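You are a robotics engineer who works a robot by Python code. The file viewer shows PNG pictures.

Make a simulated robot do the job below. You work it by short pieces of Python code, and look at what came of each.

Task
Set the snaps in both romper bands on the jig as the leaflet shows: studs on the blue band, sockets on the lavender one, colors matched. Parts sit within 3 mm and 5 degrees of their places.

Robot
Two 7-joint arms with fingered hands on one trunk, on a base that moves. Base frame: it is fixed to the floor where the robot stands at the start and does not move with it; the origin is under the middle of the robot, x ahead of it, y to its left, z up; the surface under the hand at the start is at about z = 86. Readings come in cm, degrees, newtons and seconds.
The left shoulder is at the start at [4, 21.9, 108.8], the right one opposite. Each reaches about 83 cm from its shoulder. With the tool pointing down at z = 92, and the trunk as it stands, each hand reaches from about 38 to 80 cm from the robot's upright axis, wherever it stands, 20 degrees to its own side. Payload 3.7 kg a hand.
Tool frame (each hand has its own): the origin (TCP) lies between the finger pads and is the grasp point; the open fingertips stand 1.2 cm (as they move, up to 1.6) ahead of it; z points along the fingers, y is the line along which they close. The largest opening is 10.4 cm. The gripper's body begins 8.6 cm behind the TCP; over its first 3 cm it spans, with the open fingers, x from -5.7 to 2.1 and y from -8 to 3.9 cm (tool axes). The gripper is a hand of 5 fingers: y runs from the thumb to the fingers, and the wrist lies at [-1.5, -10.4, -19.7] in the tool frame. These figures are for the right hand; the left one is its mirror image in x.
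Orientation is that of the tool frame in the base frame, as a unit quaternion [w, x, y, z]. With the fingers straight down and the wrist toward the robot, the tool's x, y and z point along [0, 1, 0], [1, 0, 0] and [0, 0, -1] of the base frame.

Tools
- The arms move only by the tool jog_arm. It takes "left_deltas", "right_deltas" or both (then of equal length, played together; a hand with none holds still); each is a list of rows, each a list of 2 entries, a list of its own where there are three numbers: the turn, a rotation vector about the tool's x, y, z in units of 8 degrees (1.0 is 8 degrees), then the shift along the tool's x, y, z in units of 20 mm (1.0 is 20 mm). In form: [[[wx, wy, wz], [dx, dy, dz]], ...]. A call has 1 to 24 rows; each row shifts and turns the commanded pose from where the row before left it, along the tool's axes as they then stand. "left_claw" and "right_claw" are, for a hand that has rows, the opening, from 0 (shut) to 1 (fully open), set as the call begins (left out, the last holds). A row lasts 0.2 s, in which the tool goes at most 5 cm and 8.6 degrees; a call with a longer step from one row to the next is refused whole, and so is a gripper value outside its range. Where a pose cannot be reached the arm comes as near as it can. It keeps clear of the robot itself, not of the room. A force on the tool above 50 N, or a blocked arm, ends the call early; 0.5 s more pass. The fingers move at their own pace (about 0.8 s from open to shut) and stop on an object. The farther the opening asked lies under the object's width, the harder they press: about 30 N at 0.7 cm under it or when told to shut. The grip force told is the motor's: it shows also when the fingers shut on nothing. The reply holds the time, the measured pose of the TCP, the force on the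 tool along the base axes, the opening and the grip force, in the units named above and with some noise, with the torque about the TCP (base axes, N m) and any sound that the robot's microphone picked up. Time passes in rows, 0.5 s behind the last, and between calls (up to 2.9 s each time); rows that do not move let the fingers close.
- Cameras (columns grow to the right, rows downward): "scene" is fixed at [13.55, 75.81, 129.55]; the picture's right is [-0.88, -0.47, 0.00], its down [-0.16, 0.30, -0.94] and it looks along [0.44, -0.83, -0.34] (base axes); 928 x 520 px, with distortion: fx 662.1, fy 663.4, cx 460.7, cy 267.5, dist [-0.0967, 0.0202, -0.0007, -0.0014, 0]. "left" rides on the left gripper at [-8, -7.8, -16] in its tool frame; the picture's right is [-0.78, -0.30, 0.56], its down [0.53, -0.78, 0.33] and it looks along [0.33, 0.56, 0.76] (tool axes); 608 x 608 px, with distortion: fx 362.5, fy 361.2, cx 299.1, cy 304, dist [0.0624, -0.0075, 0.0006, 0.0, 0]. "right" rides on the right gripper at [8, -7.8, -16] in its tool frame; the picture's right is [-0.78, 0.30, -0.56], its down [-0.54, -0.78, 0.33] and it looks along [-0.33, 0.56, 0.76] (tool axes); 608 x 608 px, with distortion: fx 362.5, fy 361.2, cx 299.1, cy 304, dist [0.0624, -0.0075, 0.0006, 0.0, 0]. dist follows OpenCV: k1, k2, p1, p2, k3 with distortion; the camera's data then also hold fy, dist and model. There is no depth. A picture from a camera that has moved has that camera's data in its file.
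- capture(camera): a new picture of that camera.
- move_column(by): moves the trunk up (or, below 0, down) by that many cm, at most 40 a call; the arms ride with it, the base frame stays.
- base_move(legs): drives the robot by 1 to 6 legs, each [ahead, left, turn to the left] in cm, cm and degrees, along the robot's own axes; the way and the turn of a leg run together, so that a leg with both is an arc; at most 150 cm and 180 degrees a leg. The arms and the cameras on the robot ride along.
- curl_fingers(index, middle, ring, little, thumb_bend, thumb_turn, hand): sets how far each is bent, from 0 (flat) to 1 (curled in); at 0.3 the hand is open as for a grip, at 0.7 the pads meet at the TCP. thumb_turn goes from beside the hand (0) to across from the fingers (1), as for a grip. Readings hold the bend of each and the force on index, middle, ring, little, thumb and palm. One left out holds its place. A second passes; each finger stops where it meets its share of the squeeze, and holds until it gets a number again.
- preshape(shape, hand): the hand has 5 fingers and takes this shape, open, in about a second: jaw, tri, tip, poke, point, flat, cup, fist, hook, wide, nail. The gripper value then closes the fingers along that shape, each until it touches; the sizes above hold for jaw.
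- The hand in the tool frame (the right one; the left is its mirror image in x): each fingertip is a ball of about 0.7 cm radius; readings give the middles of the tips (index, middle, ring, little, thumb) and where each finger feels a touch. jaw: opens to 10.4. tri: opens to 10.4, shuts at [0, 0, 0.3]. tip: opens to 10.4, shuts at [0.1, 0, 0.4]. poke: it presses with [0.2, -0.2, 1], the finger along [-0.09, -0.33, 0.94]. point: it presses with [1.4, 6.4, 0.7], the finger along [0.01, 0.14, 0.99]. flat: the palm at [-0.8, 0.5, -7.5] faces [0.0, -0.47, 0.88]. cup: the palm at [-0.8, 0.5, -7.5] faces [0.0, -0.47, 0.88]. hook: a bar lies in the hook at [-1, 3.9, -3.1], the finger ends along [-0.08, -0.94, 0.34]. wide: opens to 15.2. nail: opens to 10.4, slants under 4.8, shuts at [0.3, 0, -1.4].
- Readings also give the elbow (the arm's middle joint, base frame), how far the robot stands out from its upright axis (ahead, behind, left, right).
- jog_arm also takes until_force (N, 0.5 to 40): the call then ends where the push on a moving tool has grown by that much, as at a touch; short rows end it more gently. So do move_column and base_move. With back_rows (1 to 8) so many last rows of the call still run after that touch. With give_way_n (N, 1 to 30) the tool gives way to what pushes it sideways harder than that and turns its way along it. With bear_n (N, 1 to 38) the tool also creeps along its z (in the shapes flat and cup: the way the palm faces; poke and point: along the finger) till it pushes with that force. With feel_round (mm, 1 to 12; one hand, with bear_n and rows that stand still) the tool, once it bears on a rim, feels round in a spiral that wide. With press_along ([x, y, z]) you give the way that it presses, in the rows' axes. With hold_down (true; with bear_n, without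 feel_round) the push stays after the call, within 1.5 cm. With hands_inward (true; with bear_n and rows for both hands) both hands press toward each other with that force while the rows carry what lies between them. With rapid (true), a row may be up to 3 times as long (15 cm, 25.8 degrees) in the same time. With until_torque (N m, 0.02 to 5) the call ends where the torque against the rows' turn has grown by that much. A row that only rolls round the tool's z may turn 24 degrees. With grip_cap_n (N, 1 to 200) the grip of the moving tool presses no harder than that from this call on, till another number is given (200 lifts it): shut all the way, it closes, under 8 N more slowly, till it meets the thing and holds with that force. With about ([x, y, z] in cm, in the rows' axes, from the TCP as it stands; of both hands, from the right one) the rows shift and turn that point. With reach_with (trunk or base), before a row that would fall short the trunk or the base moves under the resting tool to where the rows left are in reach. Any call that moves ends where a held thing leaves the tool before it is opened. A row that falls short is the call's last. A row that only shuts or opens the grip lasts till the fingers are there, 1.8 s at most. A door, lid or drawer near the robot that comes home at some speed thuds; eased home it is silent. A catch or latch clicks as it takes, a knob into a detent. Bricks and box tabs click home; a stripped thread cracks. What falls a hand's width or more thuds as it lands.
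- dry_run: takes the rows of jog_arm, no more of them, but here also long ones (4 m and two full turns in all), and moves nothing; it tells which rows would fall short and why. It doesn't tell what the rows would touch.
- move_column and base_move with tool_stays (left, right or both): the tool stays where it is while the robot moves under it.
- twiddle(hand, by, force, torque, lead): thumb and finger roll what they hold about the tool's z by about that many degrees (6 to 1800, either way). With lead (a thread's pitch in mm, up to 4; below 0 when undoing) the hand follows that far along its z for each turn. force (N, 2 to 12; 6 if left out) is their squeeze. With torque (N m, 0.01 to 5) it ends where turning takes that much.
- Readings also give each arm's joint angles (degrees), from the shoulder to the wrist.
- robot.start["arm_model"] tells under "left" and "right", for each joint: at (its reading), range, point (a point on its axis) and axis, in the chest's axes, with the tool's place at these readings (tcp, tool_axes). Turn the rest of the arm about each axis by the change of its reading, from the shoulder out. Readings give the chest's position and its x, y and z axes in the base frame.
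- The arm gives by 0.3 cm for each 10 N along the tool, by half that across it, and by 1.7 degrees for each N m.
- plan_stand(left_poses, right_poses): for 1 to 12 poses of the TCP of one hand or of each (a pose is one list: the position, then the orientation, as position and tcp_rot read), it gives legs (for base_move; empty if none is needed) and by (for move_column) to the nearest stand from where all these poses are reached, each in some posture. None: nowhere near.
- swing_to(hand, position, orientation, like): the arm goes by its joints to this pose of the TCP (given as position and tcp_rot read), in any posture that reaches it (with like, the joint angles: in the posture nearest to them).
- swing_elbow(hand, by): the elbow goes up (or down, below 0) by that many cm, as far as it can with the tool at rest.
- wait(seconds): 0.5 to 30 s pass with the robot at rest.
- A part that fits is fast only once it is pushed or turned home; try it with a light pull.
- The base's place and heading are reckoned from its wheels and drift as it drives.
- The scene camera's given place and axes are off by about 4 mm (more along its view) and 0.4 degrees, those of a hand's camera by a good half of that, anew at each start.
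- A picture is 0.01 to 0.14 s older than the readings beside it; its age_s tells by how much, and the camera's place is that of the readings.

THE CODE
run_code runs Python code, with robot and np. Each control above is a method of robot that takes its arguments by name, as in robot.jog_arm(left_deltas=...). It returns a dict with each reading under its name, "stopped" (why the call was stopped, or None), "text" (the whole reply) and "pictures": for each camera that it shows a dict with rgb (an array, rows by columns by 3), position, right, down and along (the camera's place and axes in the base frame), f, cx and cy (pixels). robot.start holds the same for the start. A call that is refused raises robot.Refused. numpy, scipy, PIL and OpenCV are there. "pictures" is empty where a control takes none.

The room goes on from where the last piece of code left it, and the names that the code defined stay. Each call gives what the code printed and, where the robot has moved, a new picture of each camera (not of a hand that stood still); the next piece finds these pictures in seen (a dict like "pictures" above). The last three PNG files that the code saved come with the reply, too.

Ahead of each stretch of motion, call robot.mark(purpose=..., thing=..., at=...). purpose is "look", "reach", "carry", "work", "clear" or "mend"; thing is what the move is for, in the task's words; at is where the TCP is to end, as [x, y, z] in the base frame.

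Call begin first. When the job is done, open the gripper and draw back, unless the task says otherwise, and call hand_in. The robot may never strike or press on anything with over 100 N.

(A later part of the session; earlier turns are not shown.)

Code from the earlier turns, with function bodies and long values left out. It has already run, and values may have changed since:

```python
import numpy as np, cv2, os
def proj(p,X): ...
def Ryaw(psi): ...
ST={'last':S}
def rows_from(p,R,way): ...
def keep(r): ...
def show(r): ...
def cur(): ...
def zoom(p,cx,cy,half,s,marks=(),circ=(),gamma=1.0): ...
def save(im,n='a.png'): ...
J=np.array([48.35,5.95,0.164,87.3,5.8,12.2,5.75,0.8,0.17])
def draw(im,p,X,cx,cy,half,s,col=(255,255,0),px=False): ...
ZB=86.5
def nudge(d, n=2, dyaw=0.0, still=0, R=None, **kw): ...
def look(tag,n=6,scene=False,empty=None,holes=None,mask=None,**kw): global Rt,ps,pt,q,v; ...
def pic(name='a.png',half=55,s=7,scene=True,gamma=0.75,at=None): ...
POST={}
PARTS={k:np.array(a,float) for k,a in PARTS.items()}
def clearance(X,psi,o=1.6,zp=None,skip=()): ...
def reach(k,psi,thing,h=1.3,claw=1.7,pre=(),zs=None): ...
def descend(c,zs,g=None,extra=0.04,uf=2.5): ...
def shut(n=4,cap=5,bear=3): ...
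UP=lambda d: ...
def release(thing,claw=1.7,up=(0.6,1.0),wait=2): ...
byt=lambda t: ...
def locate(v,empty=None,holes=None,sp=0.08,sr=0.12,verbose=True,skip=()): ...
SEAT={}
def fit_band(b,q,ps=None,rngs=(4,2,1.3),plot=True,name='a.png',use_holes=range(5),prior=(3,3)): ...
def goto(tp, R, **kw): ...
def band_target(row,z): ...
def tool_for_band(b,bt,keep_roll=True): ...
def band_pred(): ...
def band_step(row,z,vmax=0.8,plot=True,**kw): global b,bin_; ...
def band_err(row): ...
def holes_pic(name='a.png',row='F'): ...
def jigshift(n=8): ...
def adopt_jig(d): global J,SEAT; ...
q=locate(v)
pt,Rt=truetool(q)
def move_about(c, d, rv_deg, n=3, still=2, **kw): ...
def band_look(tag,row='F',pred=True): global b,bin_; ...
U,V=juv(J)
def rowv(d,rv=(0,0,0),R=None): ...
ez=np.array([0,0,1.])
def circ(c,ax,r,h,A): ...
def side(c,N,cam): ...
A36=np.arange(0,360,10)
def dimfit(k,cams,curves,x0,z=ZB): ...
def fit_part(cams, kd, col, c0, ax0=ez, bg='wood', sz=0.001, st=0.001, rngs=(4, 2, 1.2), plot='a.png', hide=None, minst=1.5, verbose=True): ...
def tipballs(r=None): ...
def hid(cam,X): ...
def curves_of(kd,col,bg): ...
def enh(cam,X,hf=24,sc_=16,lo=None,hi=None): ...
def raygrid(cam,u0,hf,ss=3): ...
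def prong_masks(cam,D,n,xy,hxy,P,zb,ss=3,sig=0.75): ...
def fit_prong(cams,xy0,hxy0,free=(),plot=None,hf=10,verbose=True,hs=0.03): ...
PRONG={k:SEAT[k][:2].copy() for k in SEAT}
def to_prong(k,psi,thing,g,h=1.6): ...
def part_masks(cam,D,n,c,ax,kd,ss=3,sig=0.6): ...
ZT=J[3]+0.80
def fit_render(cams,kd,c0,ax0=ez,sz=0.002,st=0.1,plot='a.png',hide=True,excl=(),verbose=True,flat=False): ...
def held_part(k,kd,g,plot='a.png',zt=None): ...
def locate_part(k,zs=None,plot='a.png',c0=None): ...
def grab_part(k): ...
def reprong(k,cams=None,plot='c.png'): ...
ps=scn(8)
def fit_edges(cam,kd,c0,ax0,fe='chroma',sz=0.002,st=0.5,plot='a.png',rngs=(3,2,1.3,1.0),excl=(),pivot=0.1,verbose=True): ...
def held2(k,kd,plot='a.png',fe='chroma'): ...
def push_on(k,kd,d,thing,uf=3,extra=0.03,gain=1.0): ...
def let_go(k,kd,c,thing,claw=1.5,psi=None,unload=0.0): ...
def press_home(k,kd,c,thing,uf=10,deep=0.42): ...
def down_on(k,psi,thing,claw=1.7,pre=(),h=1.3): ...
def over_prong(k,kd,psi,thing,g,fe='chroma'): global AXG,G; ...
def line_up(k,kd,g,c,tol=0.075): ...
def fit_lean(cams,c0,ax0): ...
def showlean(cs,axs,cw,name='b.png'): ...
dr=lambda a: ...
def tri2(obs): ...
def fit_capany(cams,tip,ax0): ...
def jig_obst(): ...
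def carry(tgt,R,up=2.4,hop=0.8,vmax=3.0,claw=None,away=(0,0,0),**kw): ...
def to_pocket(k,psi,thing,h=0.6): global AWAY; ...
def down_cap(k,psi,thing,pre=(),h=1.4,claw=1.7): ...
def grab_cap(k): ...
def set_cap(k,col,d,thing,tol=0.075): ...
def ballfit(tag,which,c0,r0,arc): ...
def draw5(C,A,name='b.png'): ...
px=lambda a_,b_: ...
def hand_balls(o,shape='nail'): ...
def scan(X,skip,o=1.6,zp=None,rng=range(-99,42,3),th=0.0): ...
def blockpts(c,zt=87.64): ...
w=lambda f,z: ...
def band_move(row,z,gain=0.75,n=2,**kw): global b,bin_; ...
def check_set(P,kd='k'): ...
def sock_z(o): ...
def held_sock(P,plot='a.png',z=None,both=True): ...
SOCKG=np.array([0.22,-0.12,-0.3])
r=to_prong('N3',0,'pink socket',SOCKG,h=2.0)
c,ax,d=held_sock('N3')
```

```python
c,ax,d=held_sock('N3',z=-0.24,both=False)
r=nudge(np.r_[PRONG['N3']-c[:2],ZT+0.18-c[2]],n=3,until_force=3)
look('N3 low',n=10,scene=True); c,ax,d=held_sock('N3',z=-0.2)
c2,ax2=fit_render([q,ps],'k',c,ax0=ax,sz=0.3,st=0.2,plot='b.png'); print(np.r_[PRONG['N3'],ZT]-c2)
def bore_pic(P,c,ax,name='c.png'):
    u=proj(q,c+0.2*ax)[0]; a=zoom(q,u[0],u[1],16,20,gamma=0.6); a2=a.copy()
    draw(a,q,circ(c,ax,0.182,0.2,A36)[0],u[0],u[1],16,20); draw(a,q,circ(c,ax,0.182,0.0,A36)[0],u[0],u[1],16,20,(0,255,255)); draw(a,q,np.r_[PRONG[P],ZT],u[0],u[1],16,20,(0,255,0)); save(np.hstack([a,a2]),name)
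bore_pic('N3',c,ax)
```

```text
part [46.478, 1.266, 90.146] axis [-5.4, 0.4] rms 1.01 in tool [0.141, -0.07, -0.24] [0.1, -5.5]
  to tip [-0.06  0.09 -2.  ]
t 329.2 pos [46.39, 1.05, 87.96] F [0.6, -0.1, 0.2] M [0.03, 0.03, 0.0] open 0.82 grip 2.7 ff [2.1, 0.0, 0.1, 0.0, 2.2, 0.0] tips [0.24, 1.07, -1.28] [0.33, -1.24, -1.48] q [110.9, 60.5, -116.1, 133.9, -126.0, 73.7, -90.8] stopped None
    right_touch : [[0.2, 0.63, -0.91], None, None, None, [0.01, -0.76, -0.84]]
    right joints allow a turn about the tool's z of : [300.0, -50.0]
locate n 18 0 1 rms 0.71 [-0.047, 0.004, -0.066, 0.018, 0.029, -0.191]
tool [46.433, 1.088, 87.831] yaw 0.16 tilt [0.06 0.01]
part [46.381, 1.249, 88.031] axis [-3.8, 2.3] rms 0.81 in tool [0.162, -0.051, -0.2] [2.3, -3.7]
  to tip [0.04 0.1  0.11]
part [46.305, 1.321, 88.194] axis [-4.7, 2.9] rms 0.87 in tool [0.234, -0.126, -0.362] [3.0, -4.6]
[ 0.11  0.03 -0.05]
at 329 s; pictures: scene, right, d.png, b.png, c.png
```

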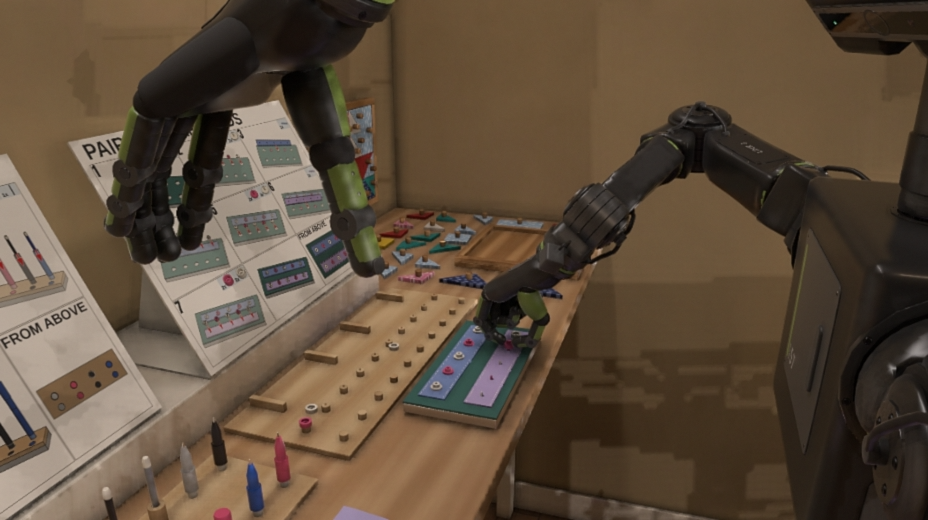

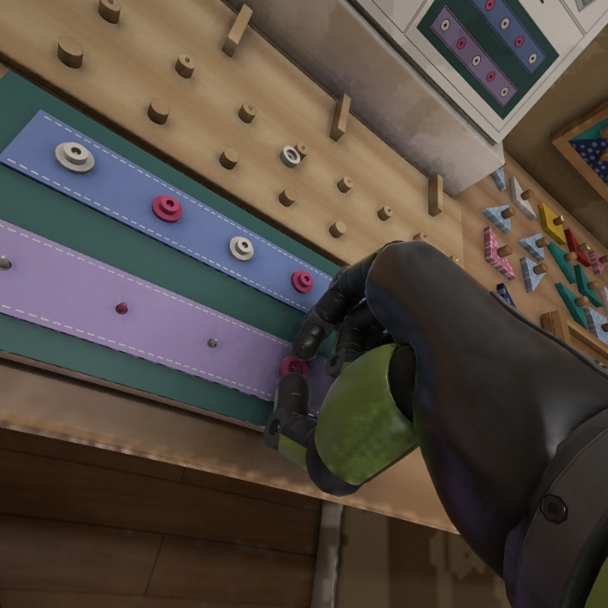

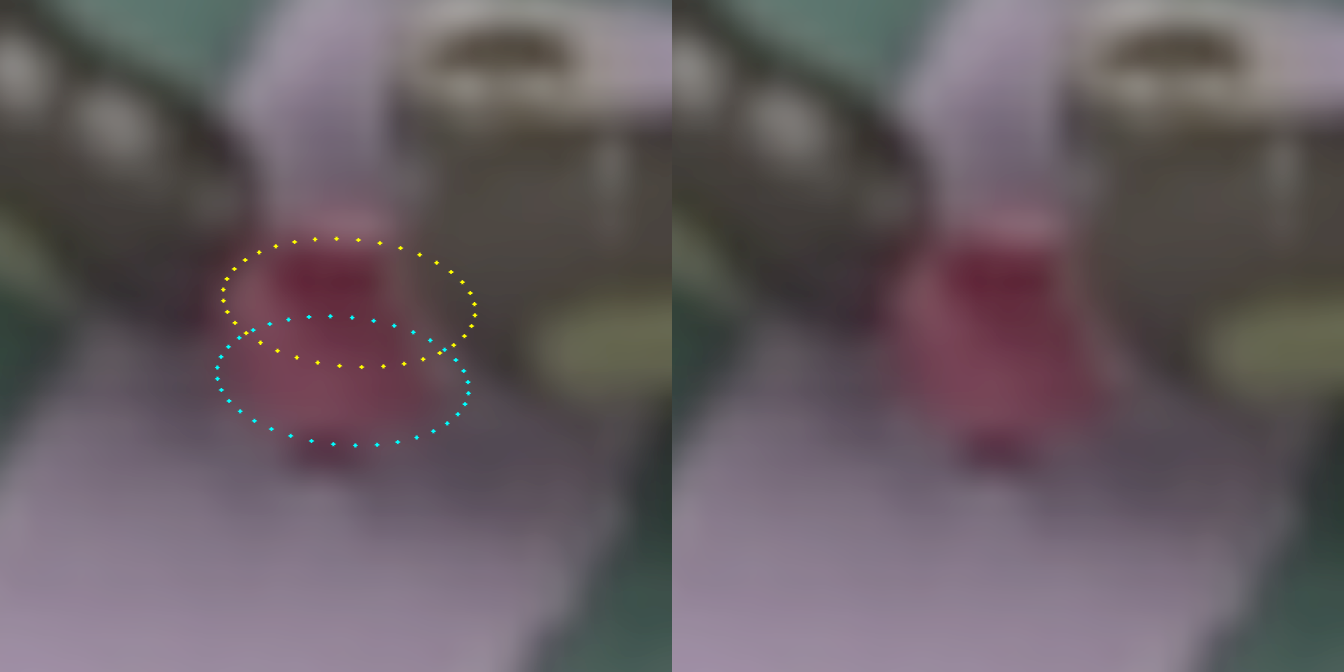

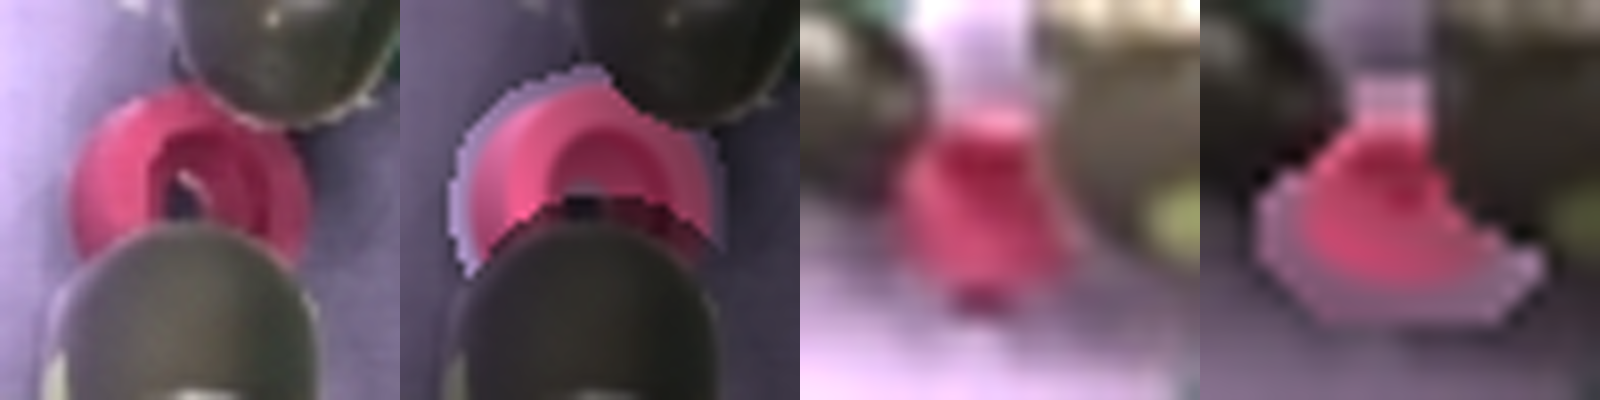

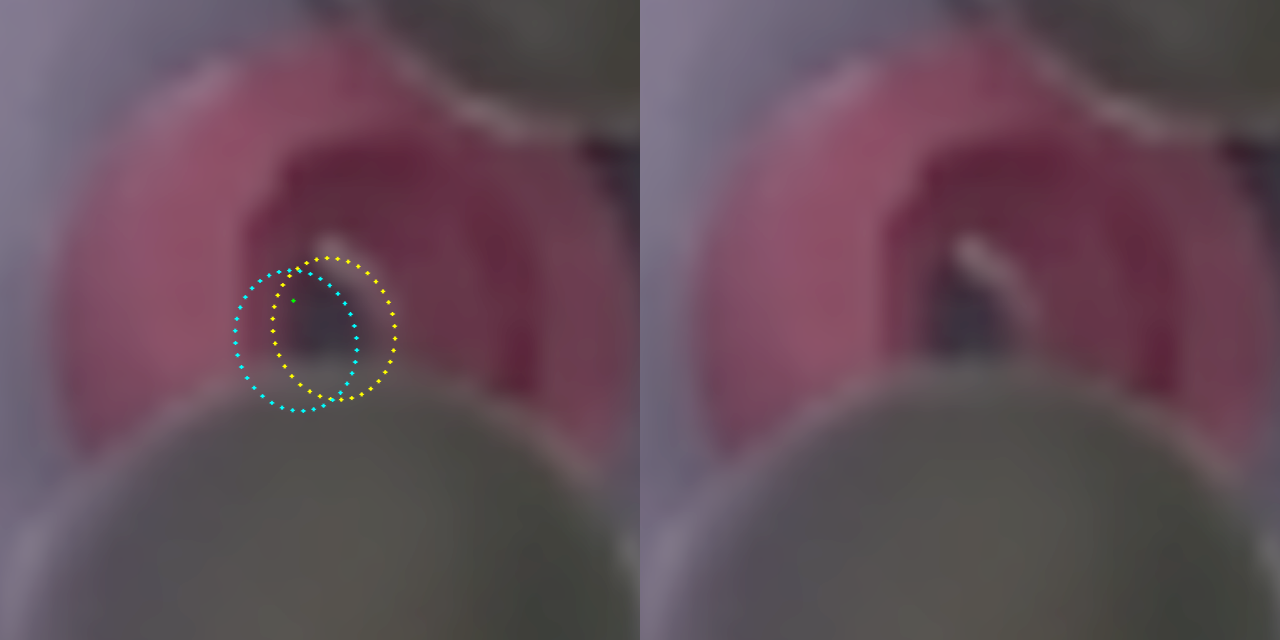

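```python
def heard(r): return [l for l in r['text'].split('\n') if 'heard' in l]
robot.mark(purpose='work',thing='pink socket',at=[float(a) for a in pt+[0.06,0.06,-0.5]])
r=keep(robot.jog_arm(right_deltas=[rowv([0.055,0.055,0]),rowv([0,0,-0.2]),rowv([0,0,-0.2]),rowv([0,0,-0.17]),rowv([0,0,-0.1])],until_force=4.5)); show(r)
if any('snap' in h for h in heard(r)):
    r=release('pink socket',claw=1.9,up=(0.6,0.8),wait=1); c,ax=check_set('N3')
else:
    look('N3 down',n=10,scene=True); c,ax,d=held_sock('N3',z=-0.2); bore_pic('N3',c,ax)
```

```text
t 330.6 pos [46.55, 1.14, 87.48] F [-0.6, -1.2, 4.5] M [-0.01, 0.03, 0.01] open 0.75 grip 2.7 ff [3.3, 0.1, 0.0, 0.1, 5.1, 0.1] tips [0.32, 1.0, -1.21] [0.36, -1.32, -1.47] q [111.2, 59.8, -117.7, 133.5, -127.0, 72.8, -89.7] stopped None
    right_touch : [[0.23, 0.55, -0.93], None, None, None, [0.09, -0.78, -0.87]]
    right joints allow a turn about the tool's z of : [300.0, -50.0]
    heard : snap
t 333.1 pos [46.49, 1.09, 88.61] F [0.2, 0.3, -0.1] M [0.01, 0.05, 0.0] open 1.97 grip 0.0 ff [0.0, 0.0, 0.1, 0.1, 0.0, 0.1] tips [0.24, 1.72, -1.49] [0.31, -1.87, -1.52] q [112.7, 60.4, -116.6, 133.9, -124.6, 73.6, -91.1] stopped None
    right joints allow a turn about the tool's z of : [300.0, -50.0]
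locate n 19 0 1 rms 0.81 [0.019, 0.074, -0.101, 0.047, 0.006, -0.038]
tool [46.411, 1.086, 88.568] yaw 0.14 tilt [-0.06 -0.13]
part [46.415, 1.335, 87.641] axis [0.6, 0.8] rms 0.67 in tool [0.251, 0.006, 0.926] [0.7, 0.6]
from pocket [ 0.04 -0.03  0.3 ] over band 0.049
at 333 s; pictures: scene, right, a.png, b.png
```

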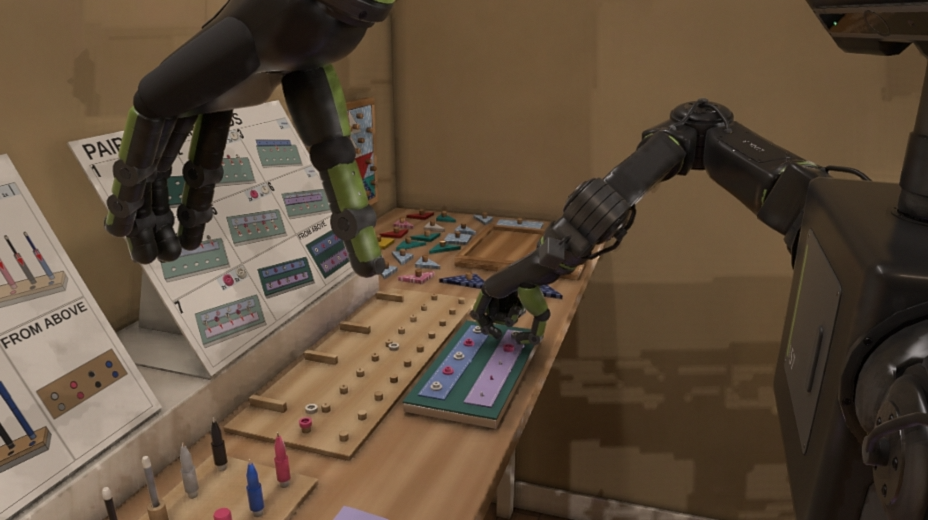

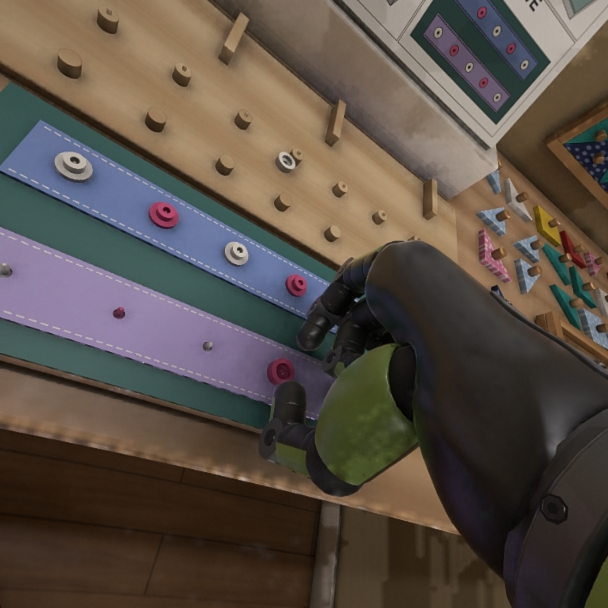

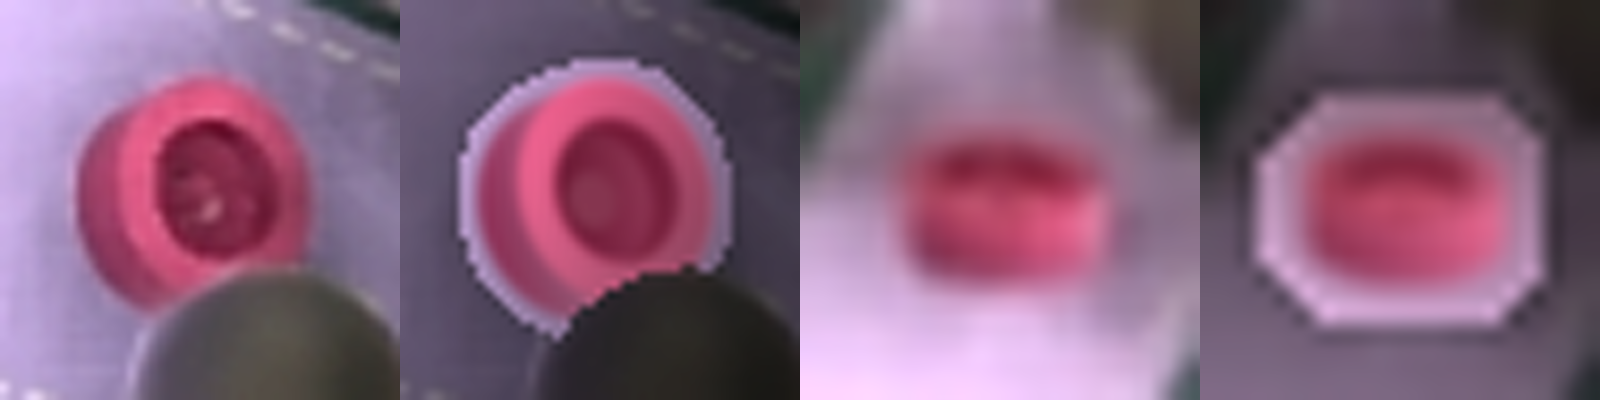

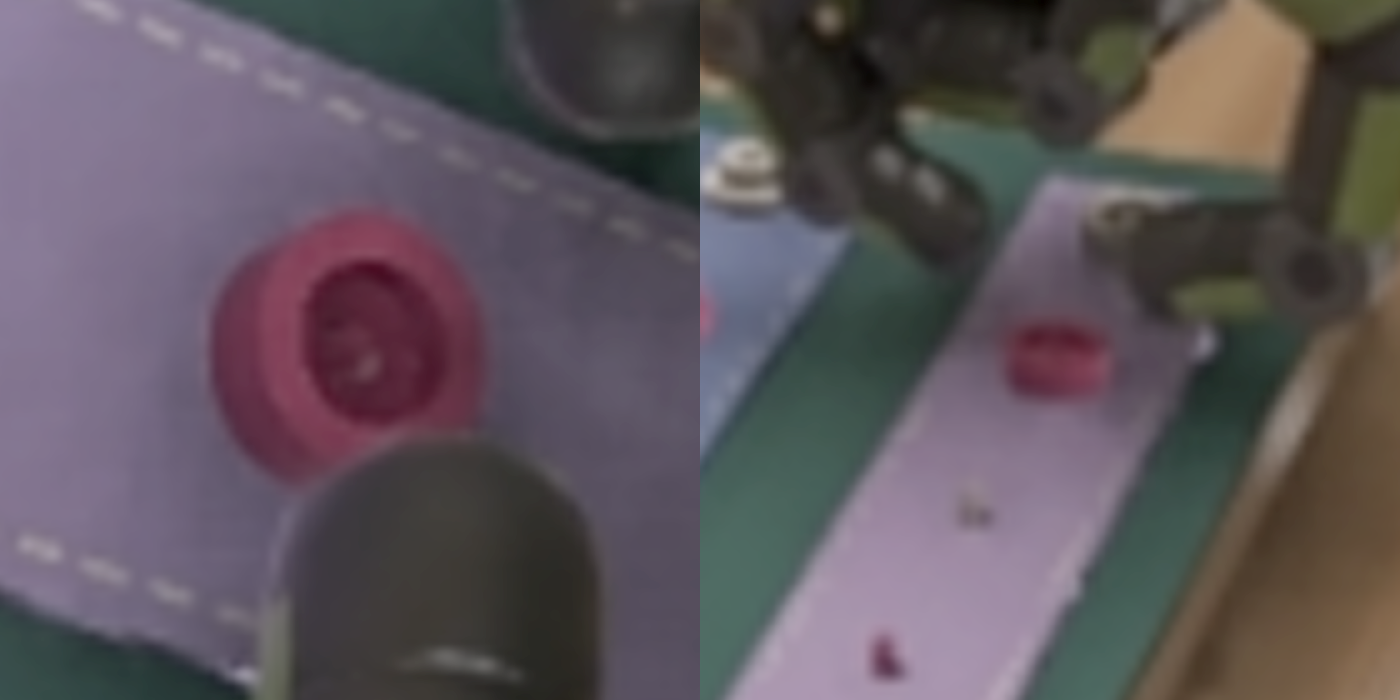

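```python
vv=byt('kp0 down'); qq=locate(vv,[],[],skip=['kp0']); X=np.r_[PARTS['kw1'],ZB]; u=proj(qq,X+0.4*V+0.4*ez)[0]; a=zoom(qq,u[0],u[1],40,11,gamma=0.8)
draw(a,qq,circ(np.r_[POST['f5'][:2],ZB],ez,0.5,0.8,A36)[0],u[0],u[1],40,11); draw(a,qq,circ(X,ez,0.718,0.512,A36)[0],u[0],u[1],40,11,(0,255,255)); save(a,'a.png')
p,Rc=cur()
for psi in (38,40,42,44,46,48):
    R=Ryaw(psi); tp=X-R@np.array([0.2,-0.08,-0.46])
    t=robot.dry_run(right_deltas=rows_from(p,Rc,[(p+[0,0,0.5],Rc),(tp+[0,0,2.5],R),(tp,R)]))['text']
    print(psi,clearance(X+0.05*R[:,0],psi,1.9,None,['kw1']),clearance(X+0.05*R[:,0],psi,1.0,None,['kw1']),t[:200].replace('\n',' '))
```

```text
locate n 21 0 1 rms 0.72 [-0.046, -0.027, -0.02, 0.106, -0.033, -0.052]
38 (np.float64(0.10708531564202772), 'n5') (np.float64(0.004380235402260069), 'f5') every row is in reach right fingertips at the last pose, as now bent (base frame): [[63.2, 7.8, 87.5], [62.2, 5.6, 90.9], [63.1, 4.1, 91.6], [63.7, 3.2, 92.3], [60.5, 5.6, 87.6]]
40 (np.float64(0.220033805988481), 'n5') (np.float64(0.038972991179821226), 'f5') every row is in reach right fingertips at the last pose, as now bent (base frame): [[63.2, 7.8, 87.5], [62.3, 5.7, 90.9], [63.1, 4.2, 91.6], [63.8, 3.2, 92.3], [60.5, 5.6, 87.6]]
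42 (np.float64(0.3345677612105644), 'n5') (np.float64(0.07319707380183826), 'f5') every row is in reach right fingertips at the last pose, as now bent (base frame): [[63.1, 7.9, 87.5], [62.3, 5.7, 90.9], [63.2, 4.2, 91.6], [63.9, 3.3, 92.3], [60.5, 5.5, 87.6]]
44 (np.float64(0.3947984683813851), 'f5') (np.float64(0.10704160839449195), 'f5') right hand would fall short: row 3 (row 3: joint 7 at its end (1 is at the shoulder); short by 1.4 cm and 1.0 degrees; another posture of the arm reaches the last pose; with reach_with the robot looks
46 (np.float64(0.4321303652042626), 'f5') (np.float64(0.14049588620238163), 'f5') right hand would fall short: row 2, 3 (row 2: joint 7 at its end (1 is at the shoulder); short by 0.8 cm and 2.0 degrees; another posture of the arm reaches the last pose; with reach_with the robot lo
48 (np.float64(0.4691221387462273), 'f5') (np.float64(0.17354936091420303), 'f5') right hand would fall short: row 2, 3 (row 2: joint 7 at its end (1 is at the shoulder); short by 1.1 cm and 4.0 degrees; another posture of the arm reaches the last pose; with reach_with the robot lo
at 333 s; pictures: scene, a.png
```

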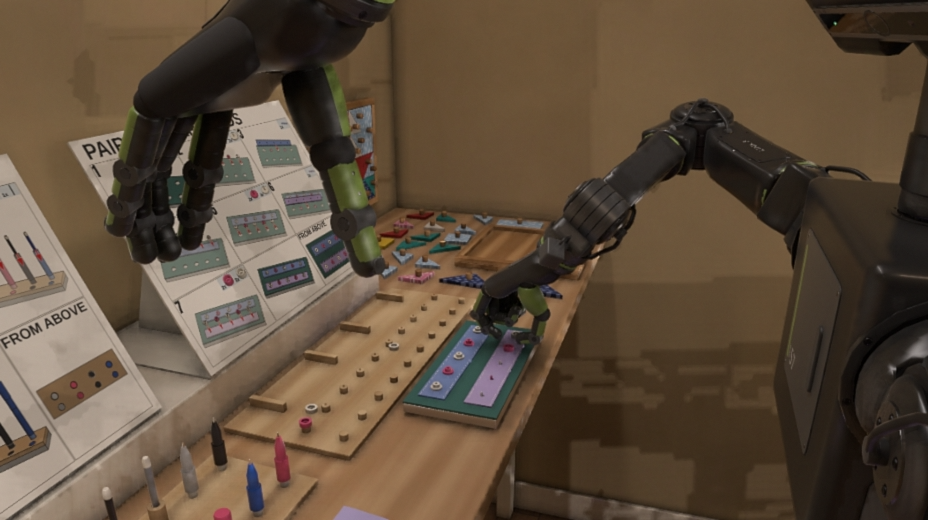

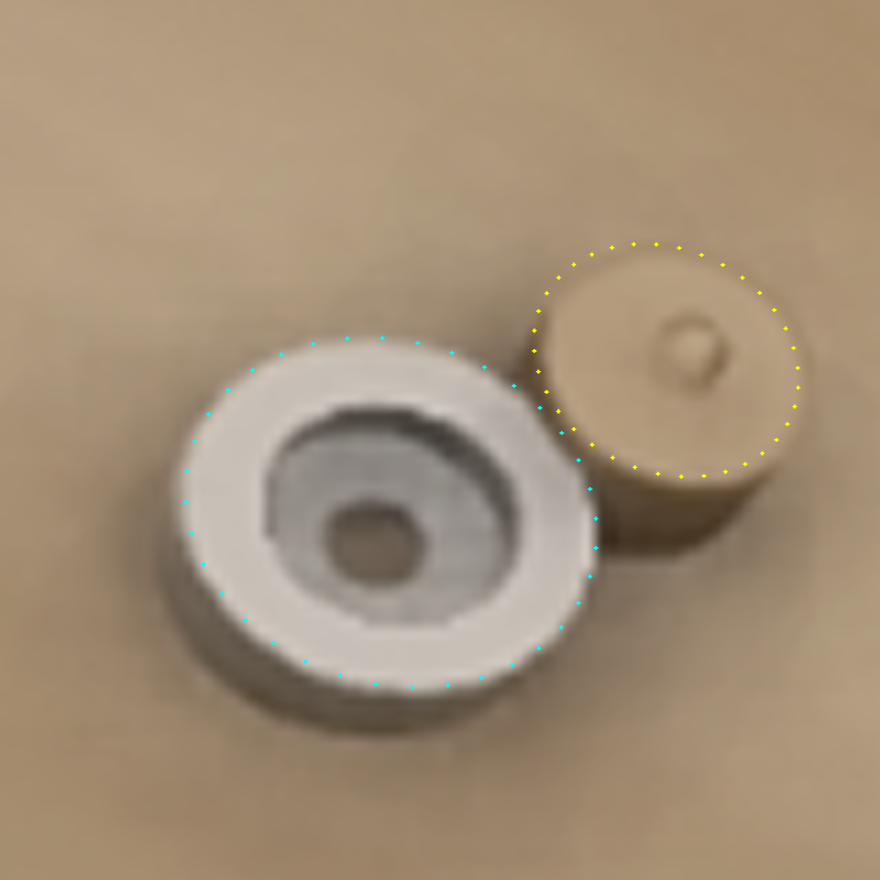

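```python
GRIP=np.array([0.2,-0.08,-0.46])
r=reach('kw1',40.7,'white socket',claw=1.95,h=1.6); look('kw1 above',skip=['kw1']); c=locate_part('kw1',plot='c.png'); print(c[:2]-PARTS['kw1'])
if np.linalg.norm(c[:2]-PARTS['kw1'])<0.2:
    r=descend(c,ZB,extra=0.0,uf=3); look('kw1 down',skip=['kw1']); c=locate_part('kw1')
pic('b.png')
```

```text
t 335.0 pos [62.08, 6.46, 87.64] F [0.3, 0.4, -0.6] M [0.04, -0.02, 0.0] open 1.95 grip 0.0 ff [0.0, 0.0, 0.0, 0.0, 0.1, 0.0] tips [0.24, 1.72, -1.49] [0.31, -1.87, -1.52] q [102.9, 45.1, -111.7, 87.9, -87.5, 41.8, -168.2] stopped None
    right joints allow a turn about the tool's z of : [160.0, 0.0]
locate n 28 0 0 rms 0.39 [0.064, 0.009, 0.011, 0.022, -0.036, -0.098]
tool [62.118, 6.621, 87.688] yaw 40.76 tilt [-0.19 -0.17]
part [61.771, 6.659, 86.5] axis [-0.0, -0.0] rms 0.58 in tool [0.256, -0.232, 1.189] [-0.0, -0.3]
[-0.    0.15]
move [-0.16 -0.06 -1.65]
t 336.0 pos [62.0, 6.52, 86.14] F [0.2, -0.4, 1.0] M [0.03, -0.01, -0.01] open 1.96 grip 0.0 ff [0.9, 0.0, 0.0, 0.0, 0.2, 0.0] tips [0.24, 1.72, -1.49] [0.31, -1.87, -1.52] q [101.4, 45.2, -112.2, 88.3, -89.3, 40.0, -167.0] stopped None
    right_touch : [[0.66, 1.27, -0.72], None, None, None, [0.28, -1.63, -0.72]]
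    right joints allow a turn about the tool's z of : [160.0, 0.0]
locate n 28 0 1 rms 0.51 [0.002, -0.103, -0.019, -0.063, -0.007, -0.02]
tool [61.994, 6.407, 86.027] yaw 40.67 tilt [-0.19 -0.12]
part [61.743, 6.492, 86.5] axis [0.0, 0.0] rms 0.59 in tool [0.229, -0.136, -0.473] [0.0, -0.2]
at 336 s; pictures: scene, right, c.png, a.png, b.png
```

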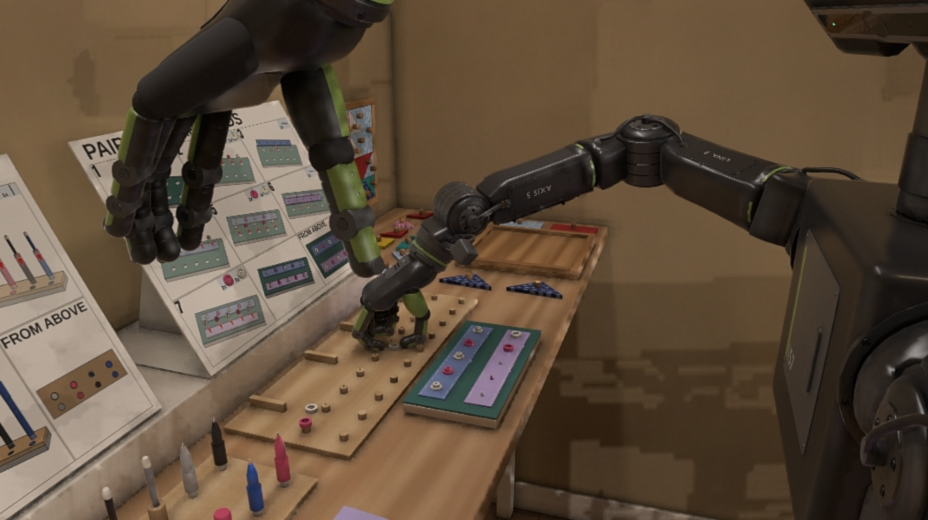

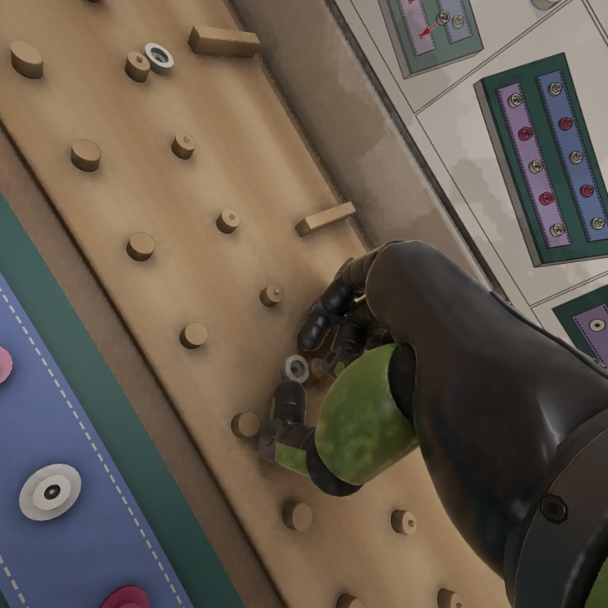

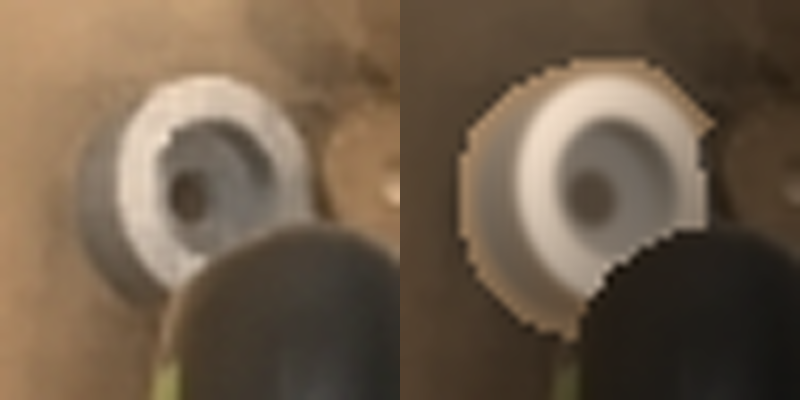

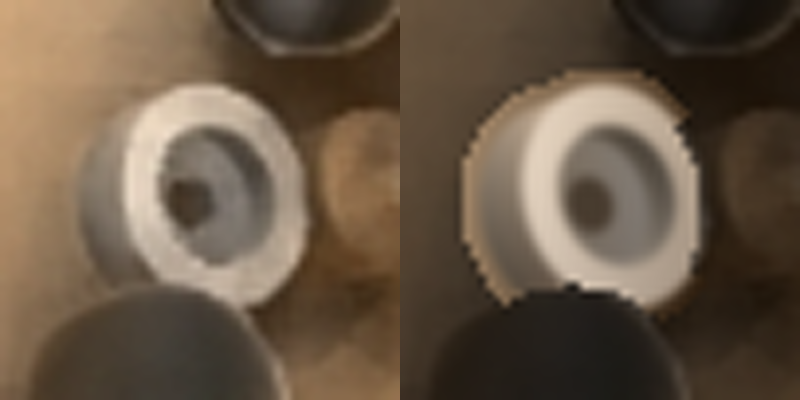

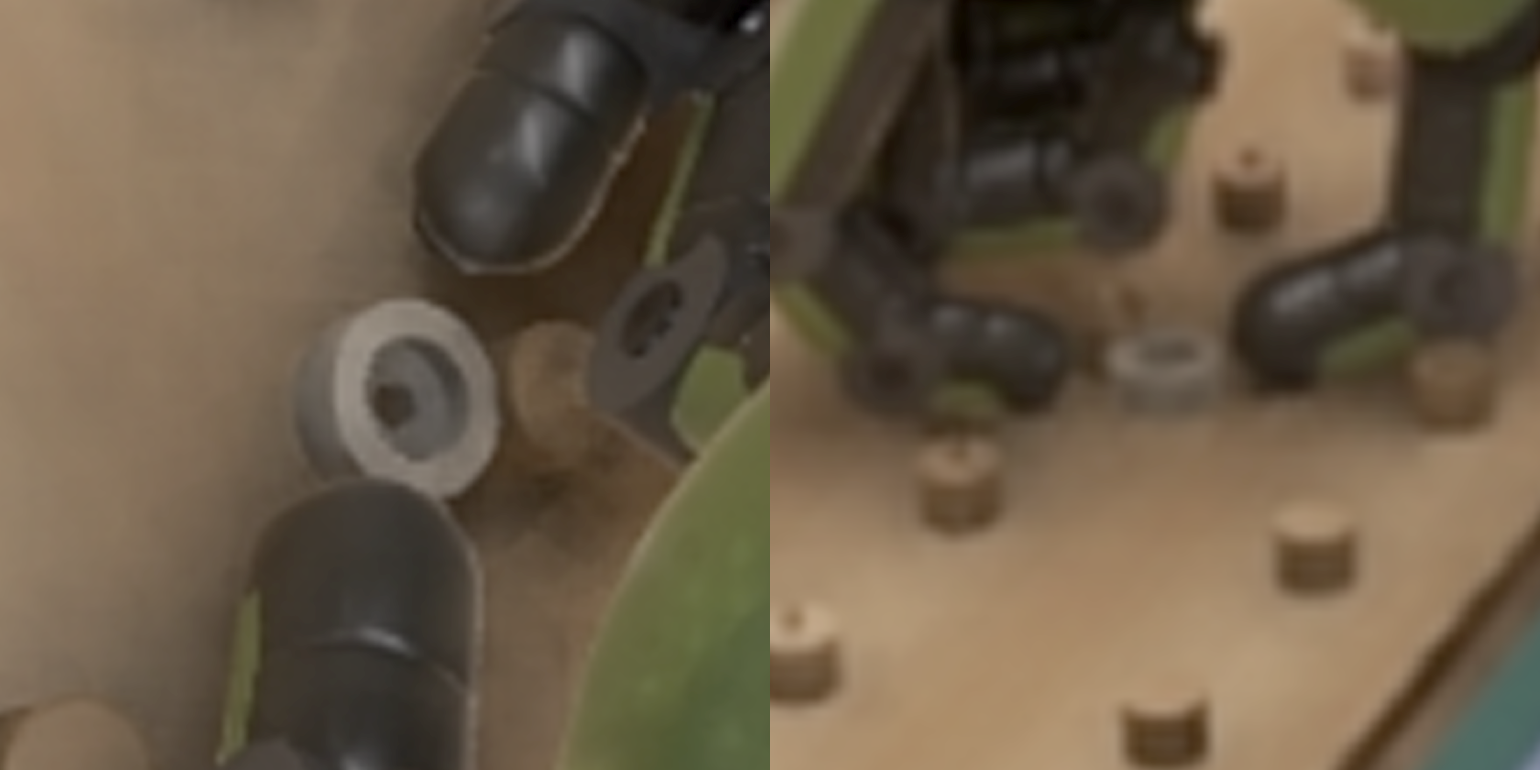

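```python
PARTS['kw1']=c[:2].copy()
r=shut(cap=3); look('kw1 shut',n=8,skip=['kw1']); c=locate_part('kw1'); print(np.linalg.norm(c[:2]-POST['f5'][:2]),np.linalg.norm(PARTS['kw1']-POST['f5'][:2])); pic('b.png')
```

```text
t 337.5 pos [62.03, 6.51, 86.18] F [-1.5, 0.2, 3.2] M [0.05, 0.0, 0.01] open 0.88 grip 3.0 ff [4.5, 0.0, 0.0, 0.0, 2.9, 0.1] tips [0.27, 1.04, -1.45] [0.31, -1.34, -1.48] q [101.3, 45.2, -112.1, 88.1, -89.1, 40.0, -167.4] stopped None
    right_mean force : [0.53, 0.7, 2.97]
    right_touch : [[0.39, 0.77, -1.14], None, None, None, [0.21, -0.83, -1.22]]
    right joints allow a turn about the tool's z of : [160.0, 0.0]
locate n 28 0 1 rms 0.41 [-0.003, -0.113, -0.008, -0.054, -0.01, -0.033]
tool [62.027, 6.391, 86.072] yaw 40.72 tilt [-0.16 -0.1 ]
part [61.744, 6.594, 86.5] axis [-0.0, 0.0] rms 0.84 in tool [0.339, -0.083, -0.427] [0.0, -0.2]
1.1824029240699578 1.1477885203290137
at 338 s; pictures: scene, right, a.png, b.png
```

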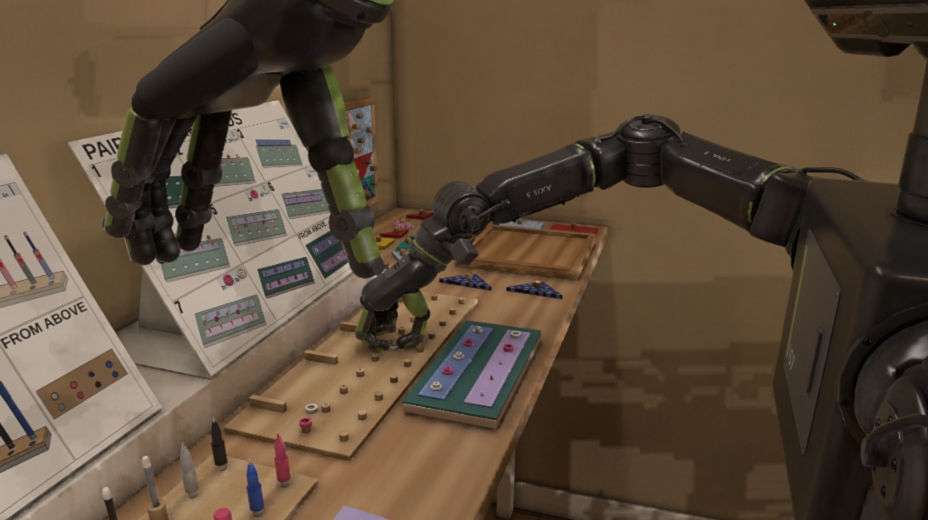

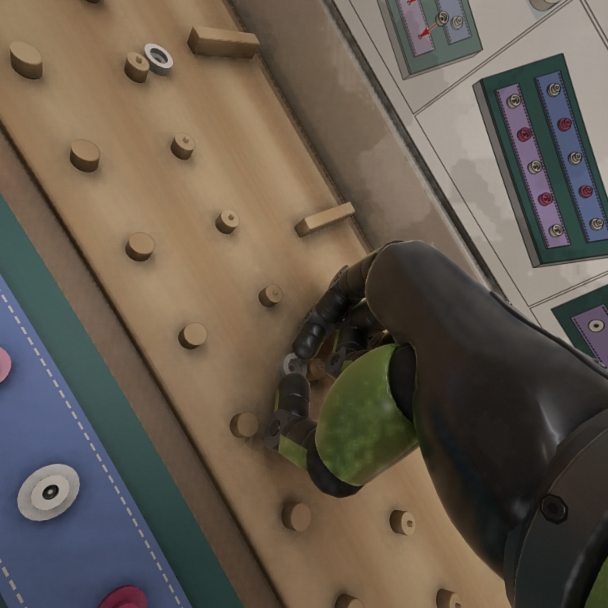

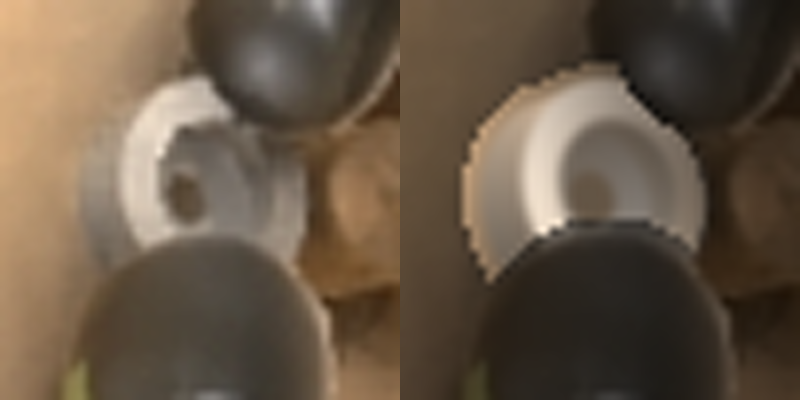

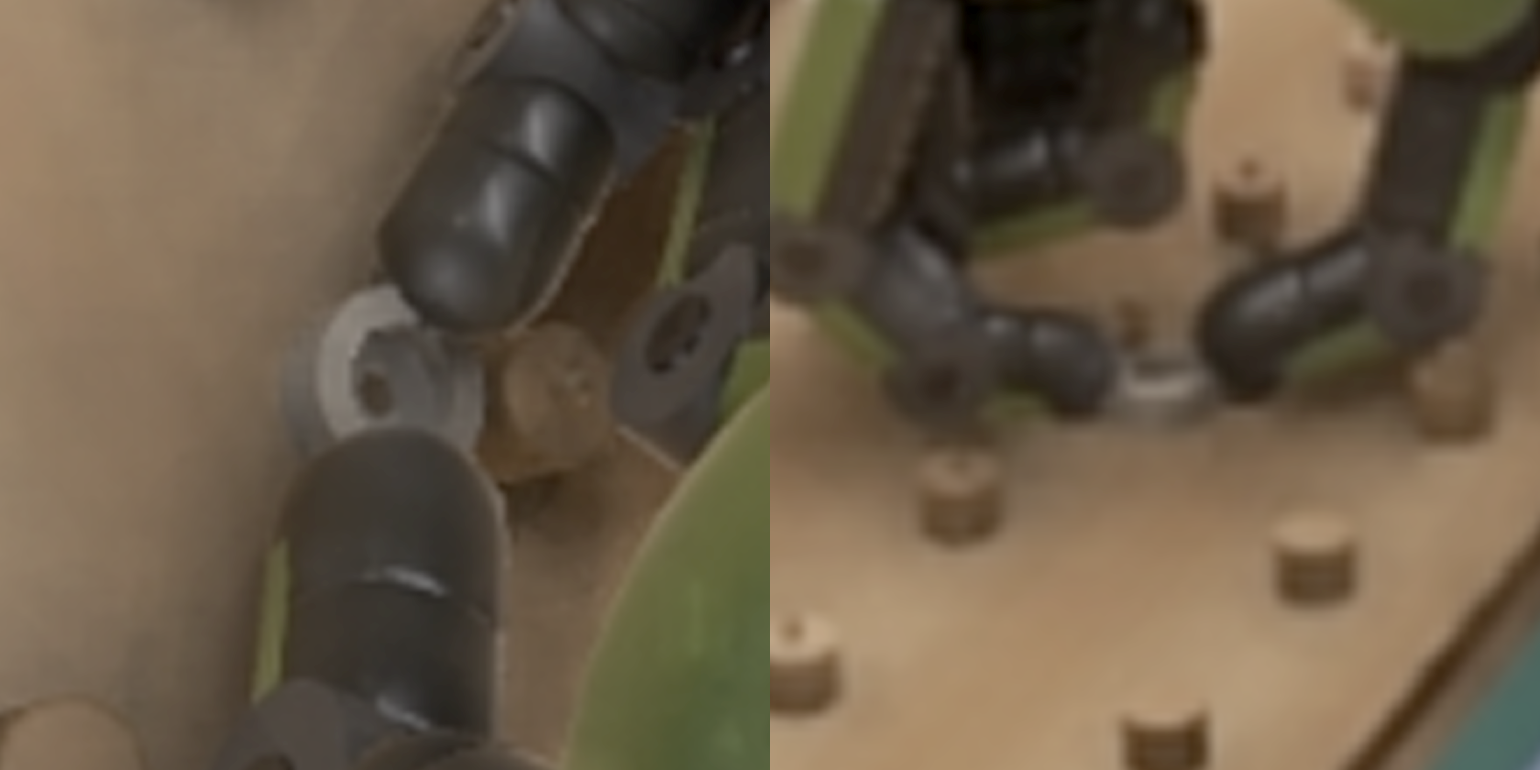

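```python
del PARTS['kw1']; SOCKG=np.array([0.3,-0.12,-0.3])
robot.mark(purpose='carry',thing='white socket',at=[float(a) for a in np.r_[PRONG['N2'],J[3]+0.3]-Ryaw(5)@SOCKG])
ex_=Rt[:,0]*[1,1,0]
r=keep(robot.jog_arm(right_deltas=[rowv([0,0,0.5]),rowv(ex_*0.1+[0,0,0.7]),rowv(ex_*0.05+[0,0,0.5])])); show(r)
look('kw1 up',n=8,scene=True); c,ax=fit_render([q],'k',pt+Rt@np.array([0.3,-0.12,-0.33]),st=0.2,plot='a.png'); pic('b.png')
```

```text
t 338.5 pos [61.83, 6.63, 87.58] F [-0.5, 0.5, 1.3] M [0.0, -0.01, -0.03] open 0.85 grip 3.1 ff [2.0, 0.1, 0.0, 0.0, 2.3, 0.0] tips [0.27, 0.98, -1.36] [0.31, -1.34, -1.48] q [102.8, 45.5, -111.4, 88.7, -88.4, 42.0, -167.3] stopped None
    right_touch : [[0.18, 0.52, -1.02], None, None, None, [0.19, -0.86, -0.87]]
    right joints allow a turn about the tool's z of : [160.0, 0.0]
locate n 29 0 2 rms 0.50 [0.119, -0.145, 0.072, -0.011, -0.093, -0.093]
tool [61.909, 6.478, 87.609] yaw 40.67 tilt [-0.09 -0.25]
part [61.568, 6.682, 87.939] axis [-1.8, -2.1] rms 0.71 in tool [0.376, -0.126, -0.33] [-0.5, -2.9]
at 339 s; pictures: scene, right, a.png, b.png
```

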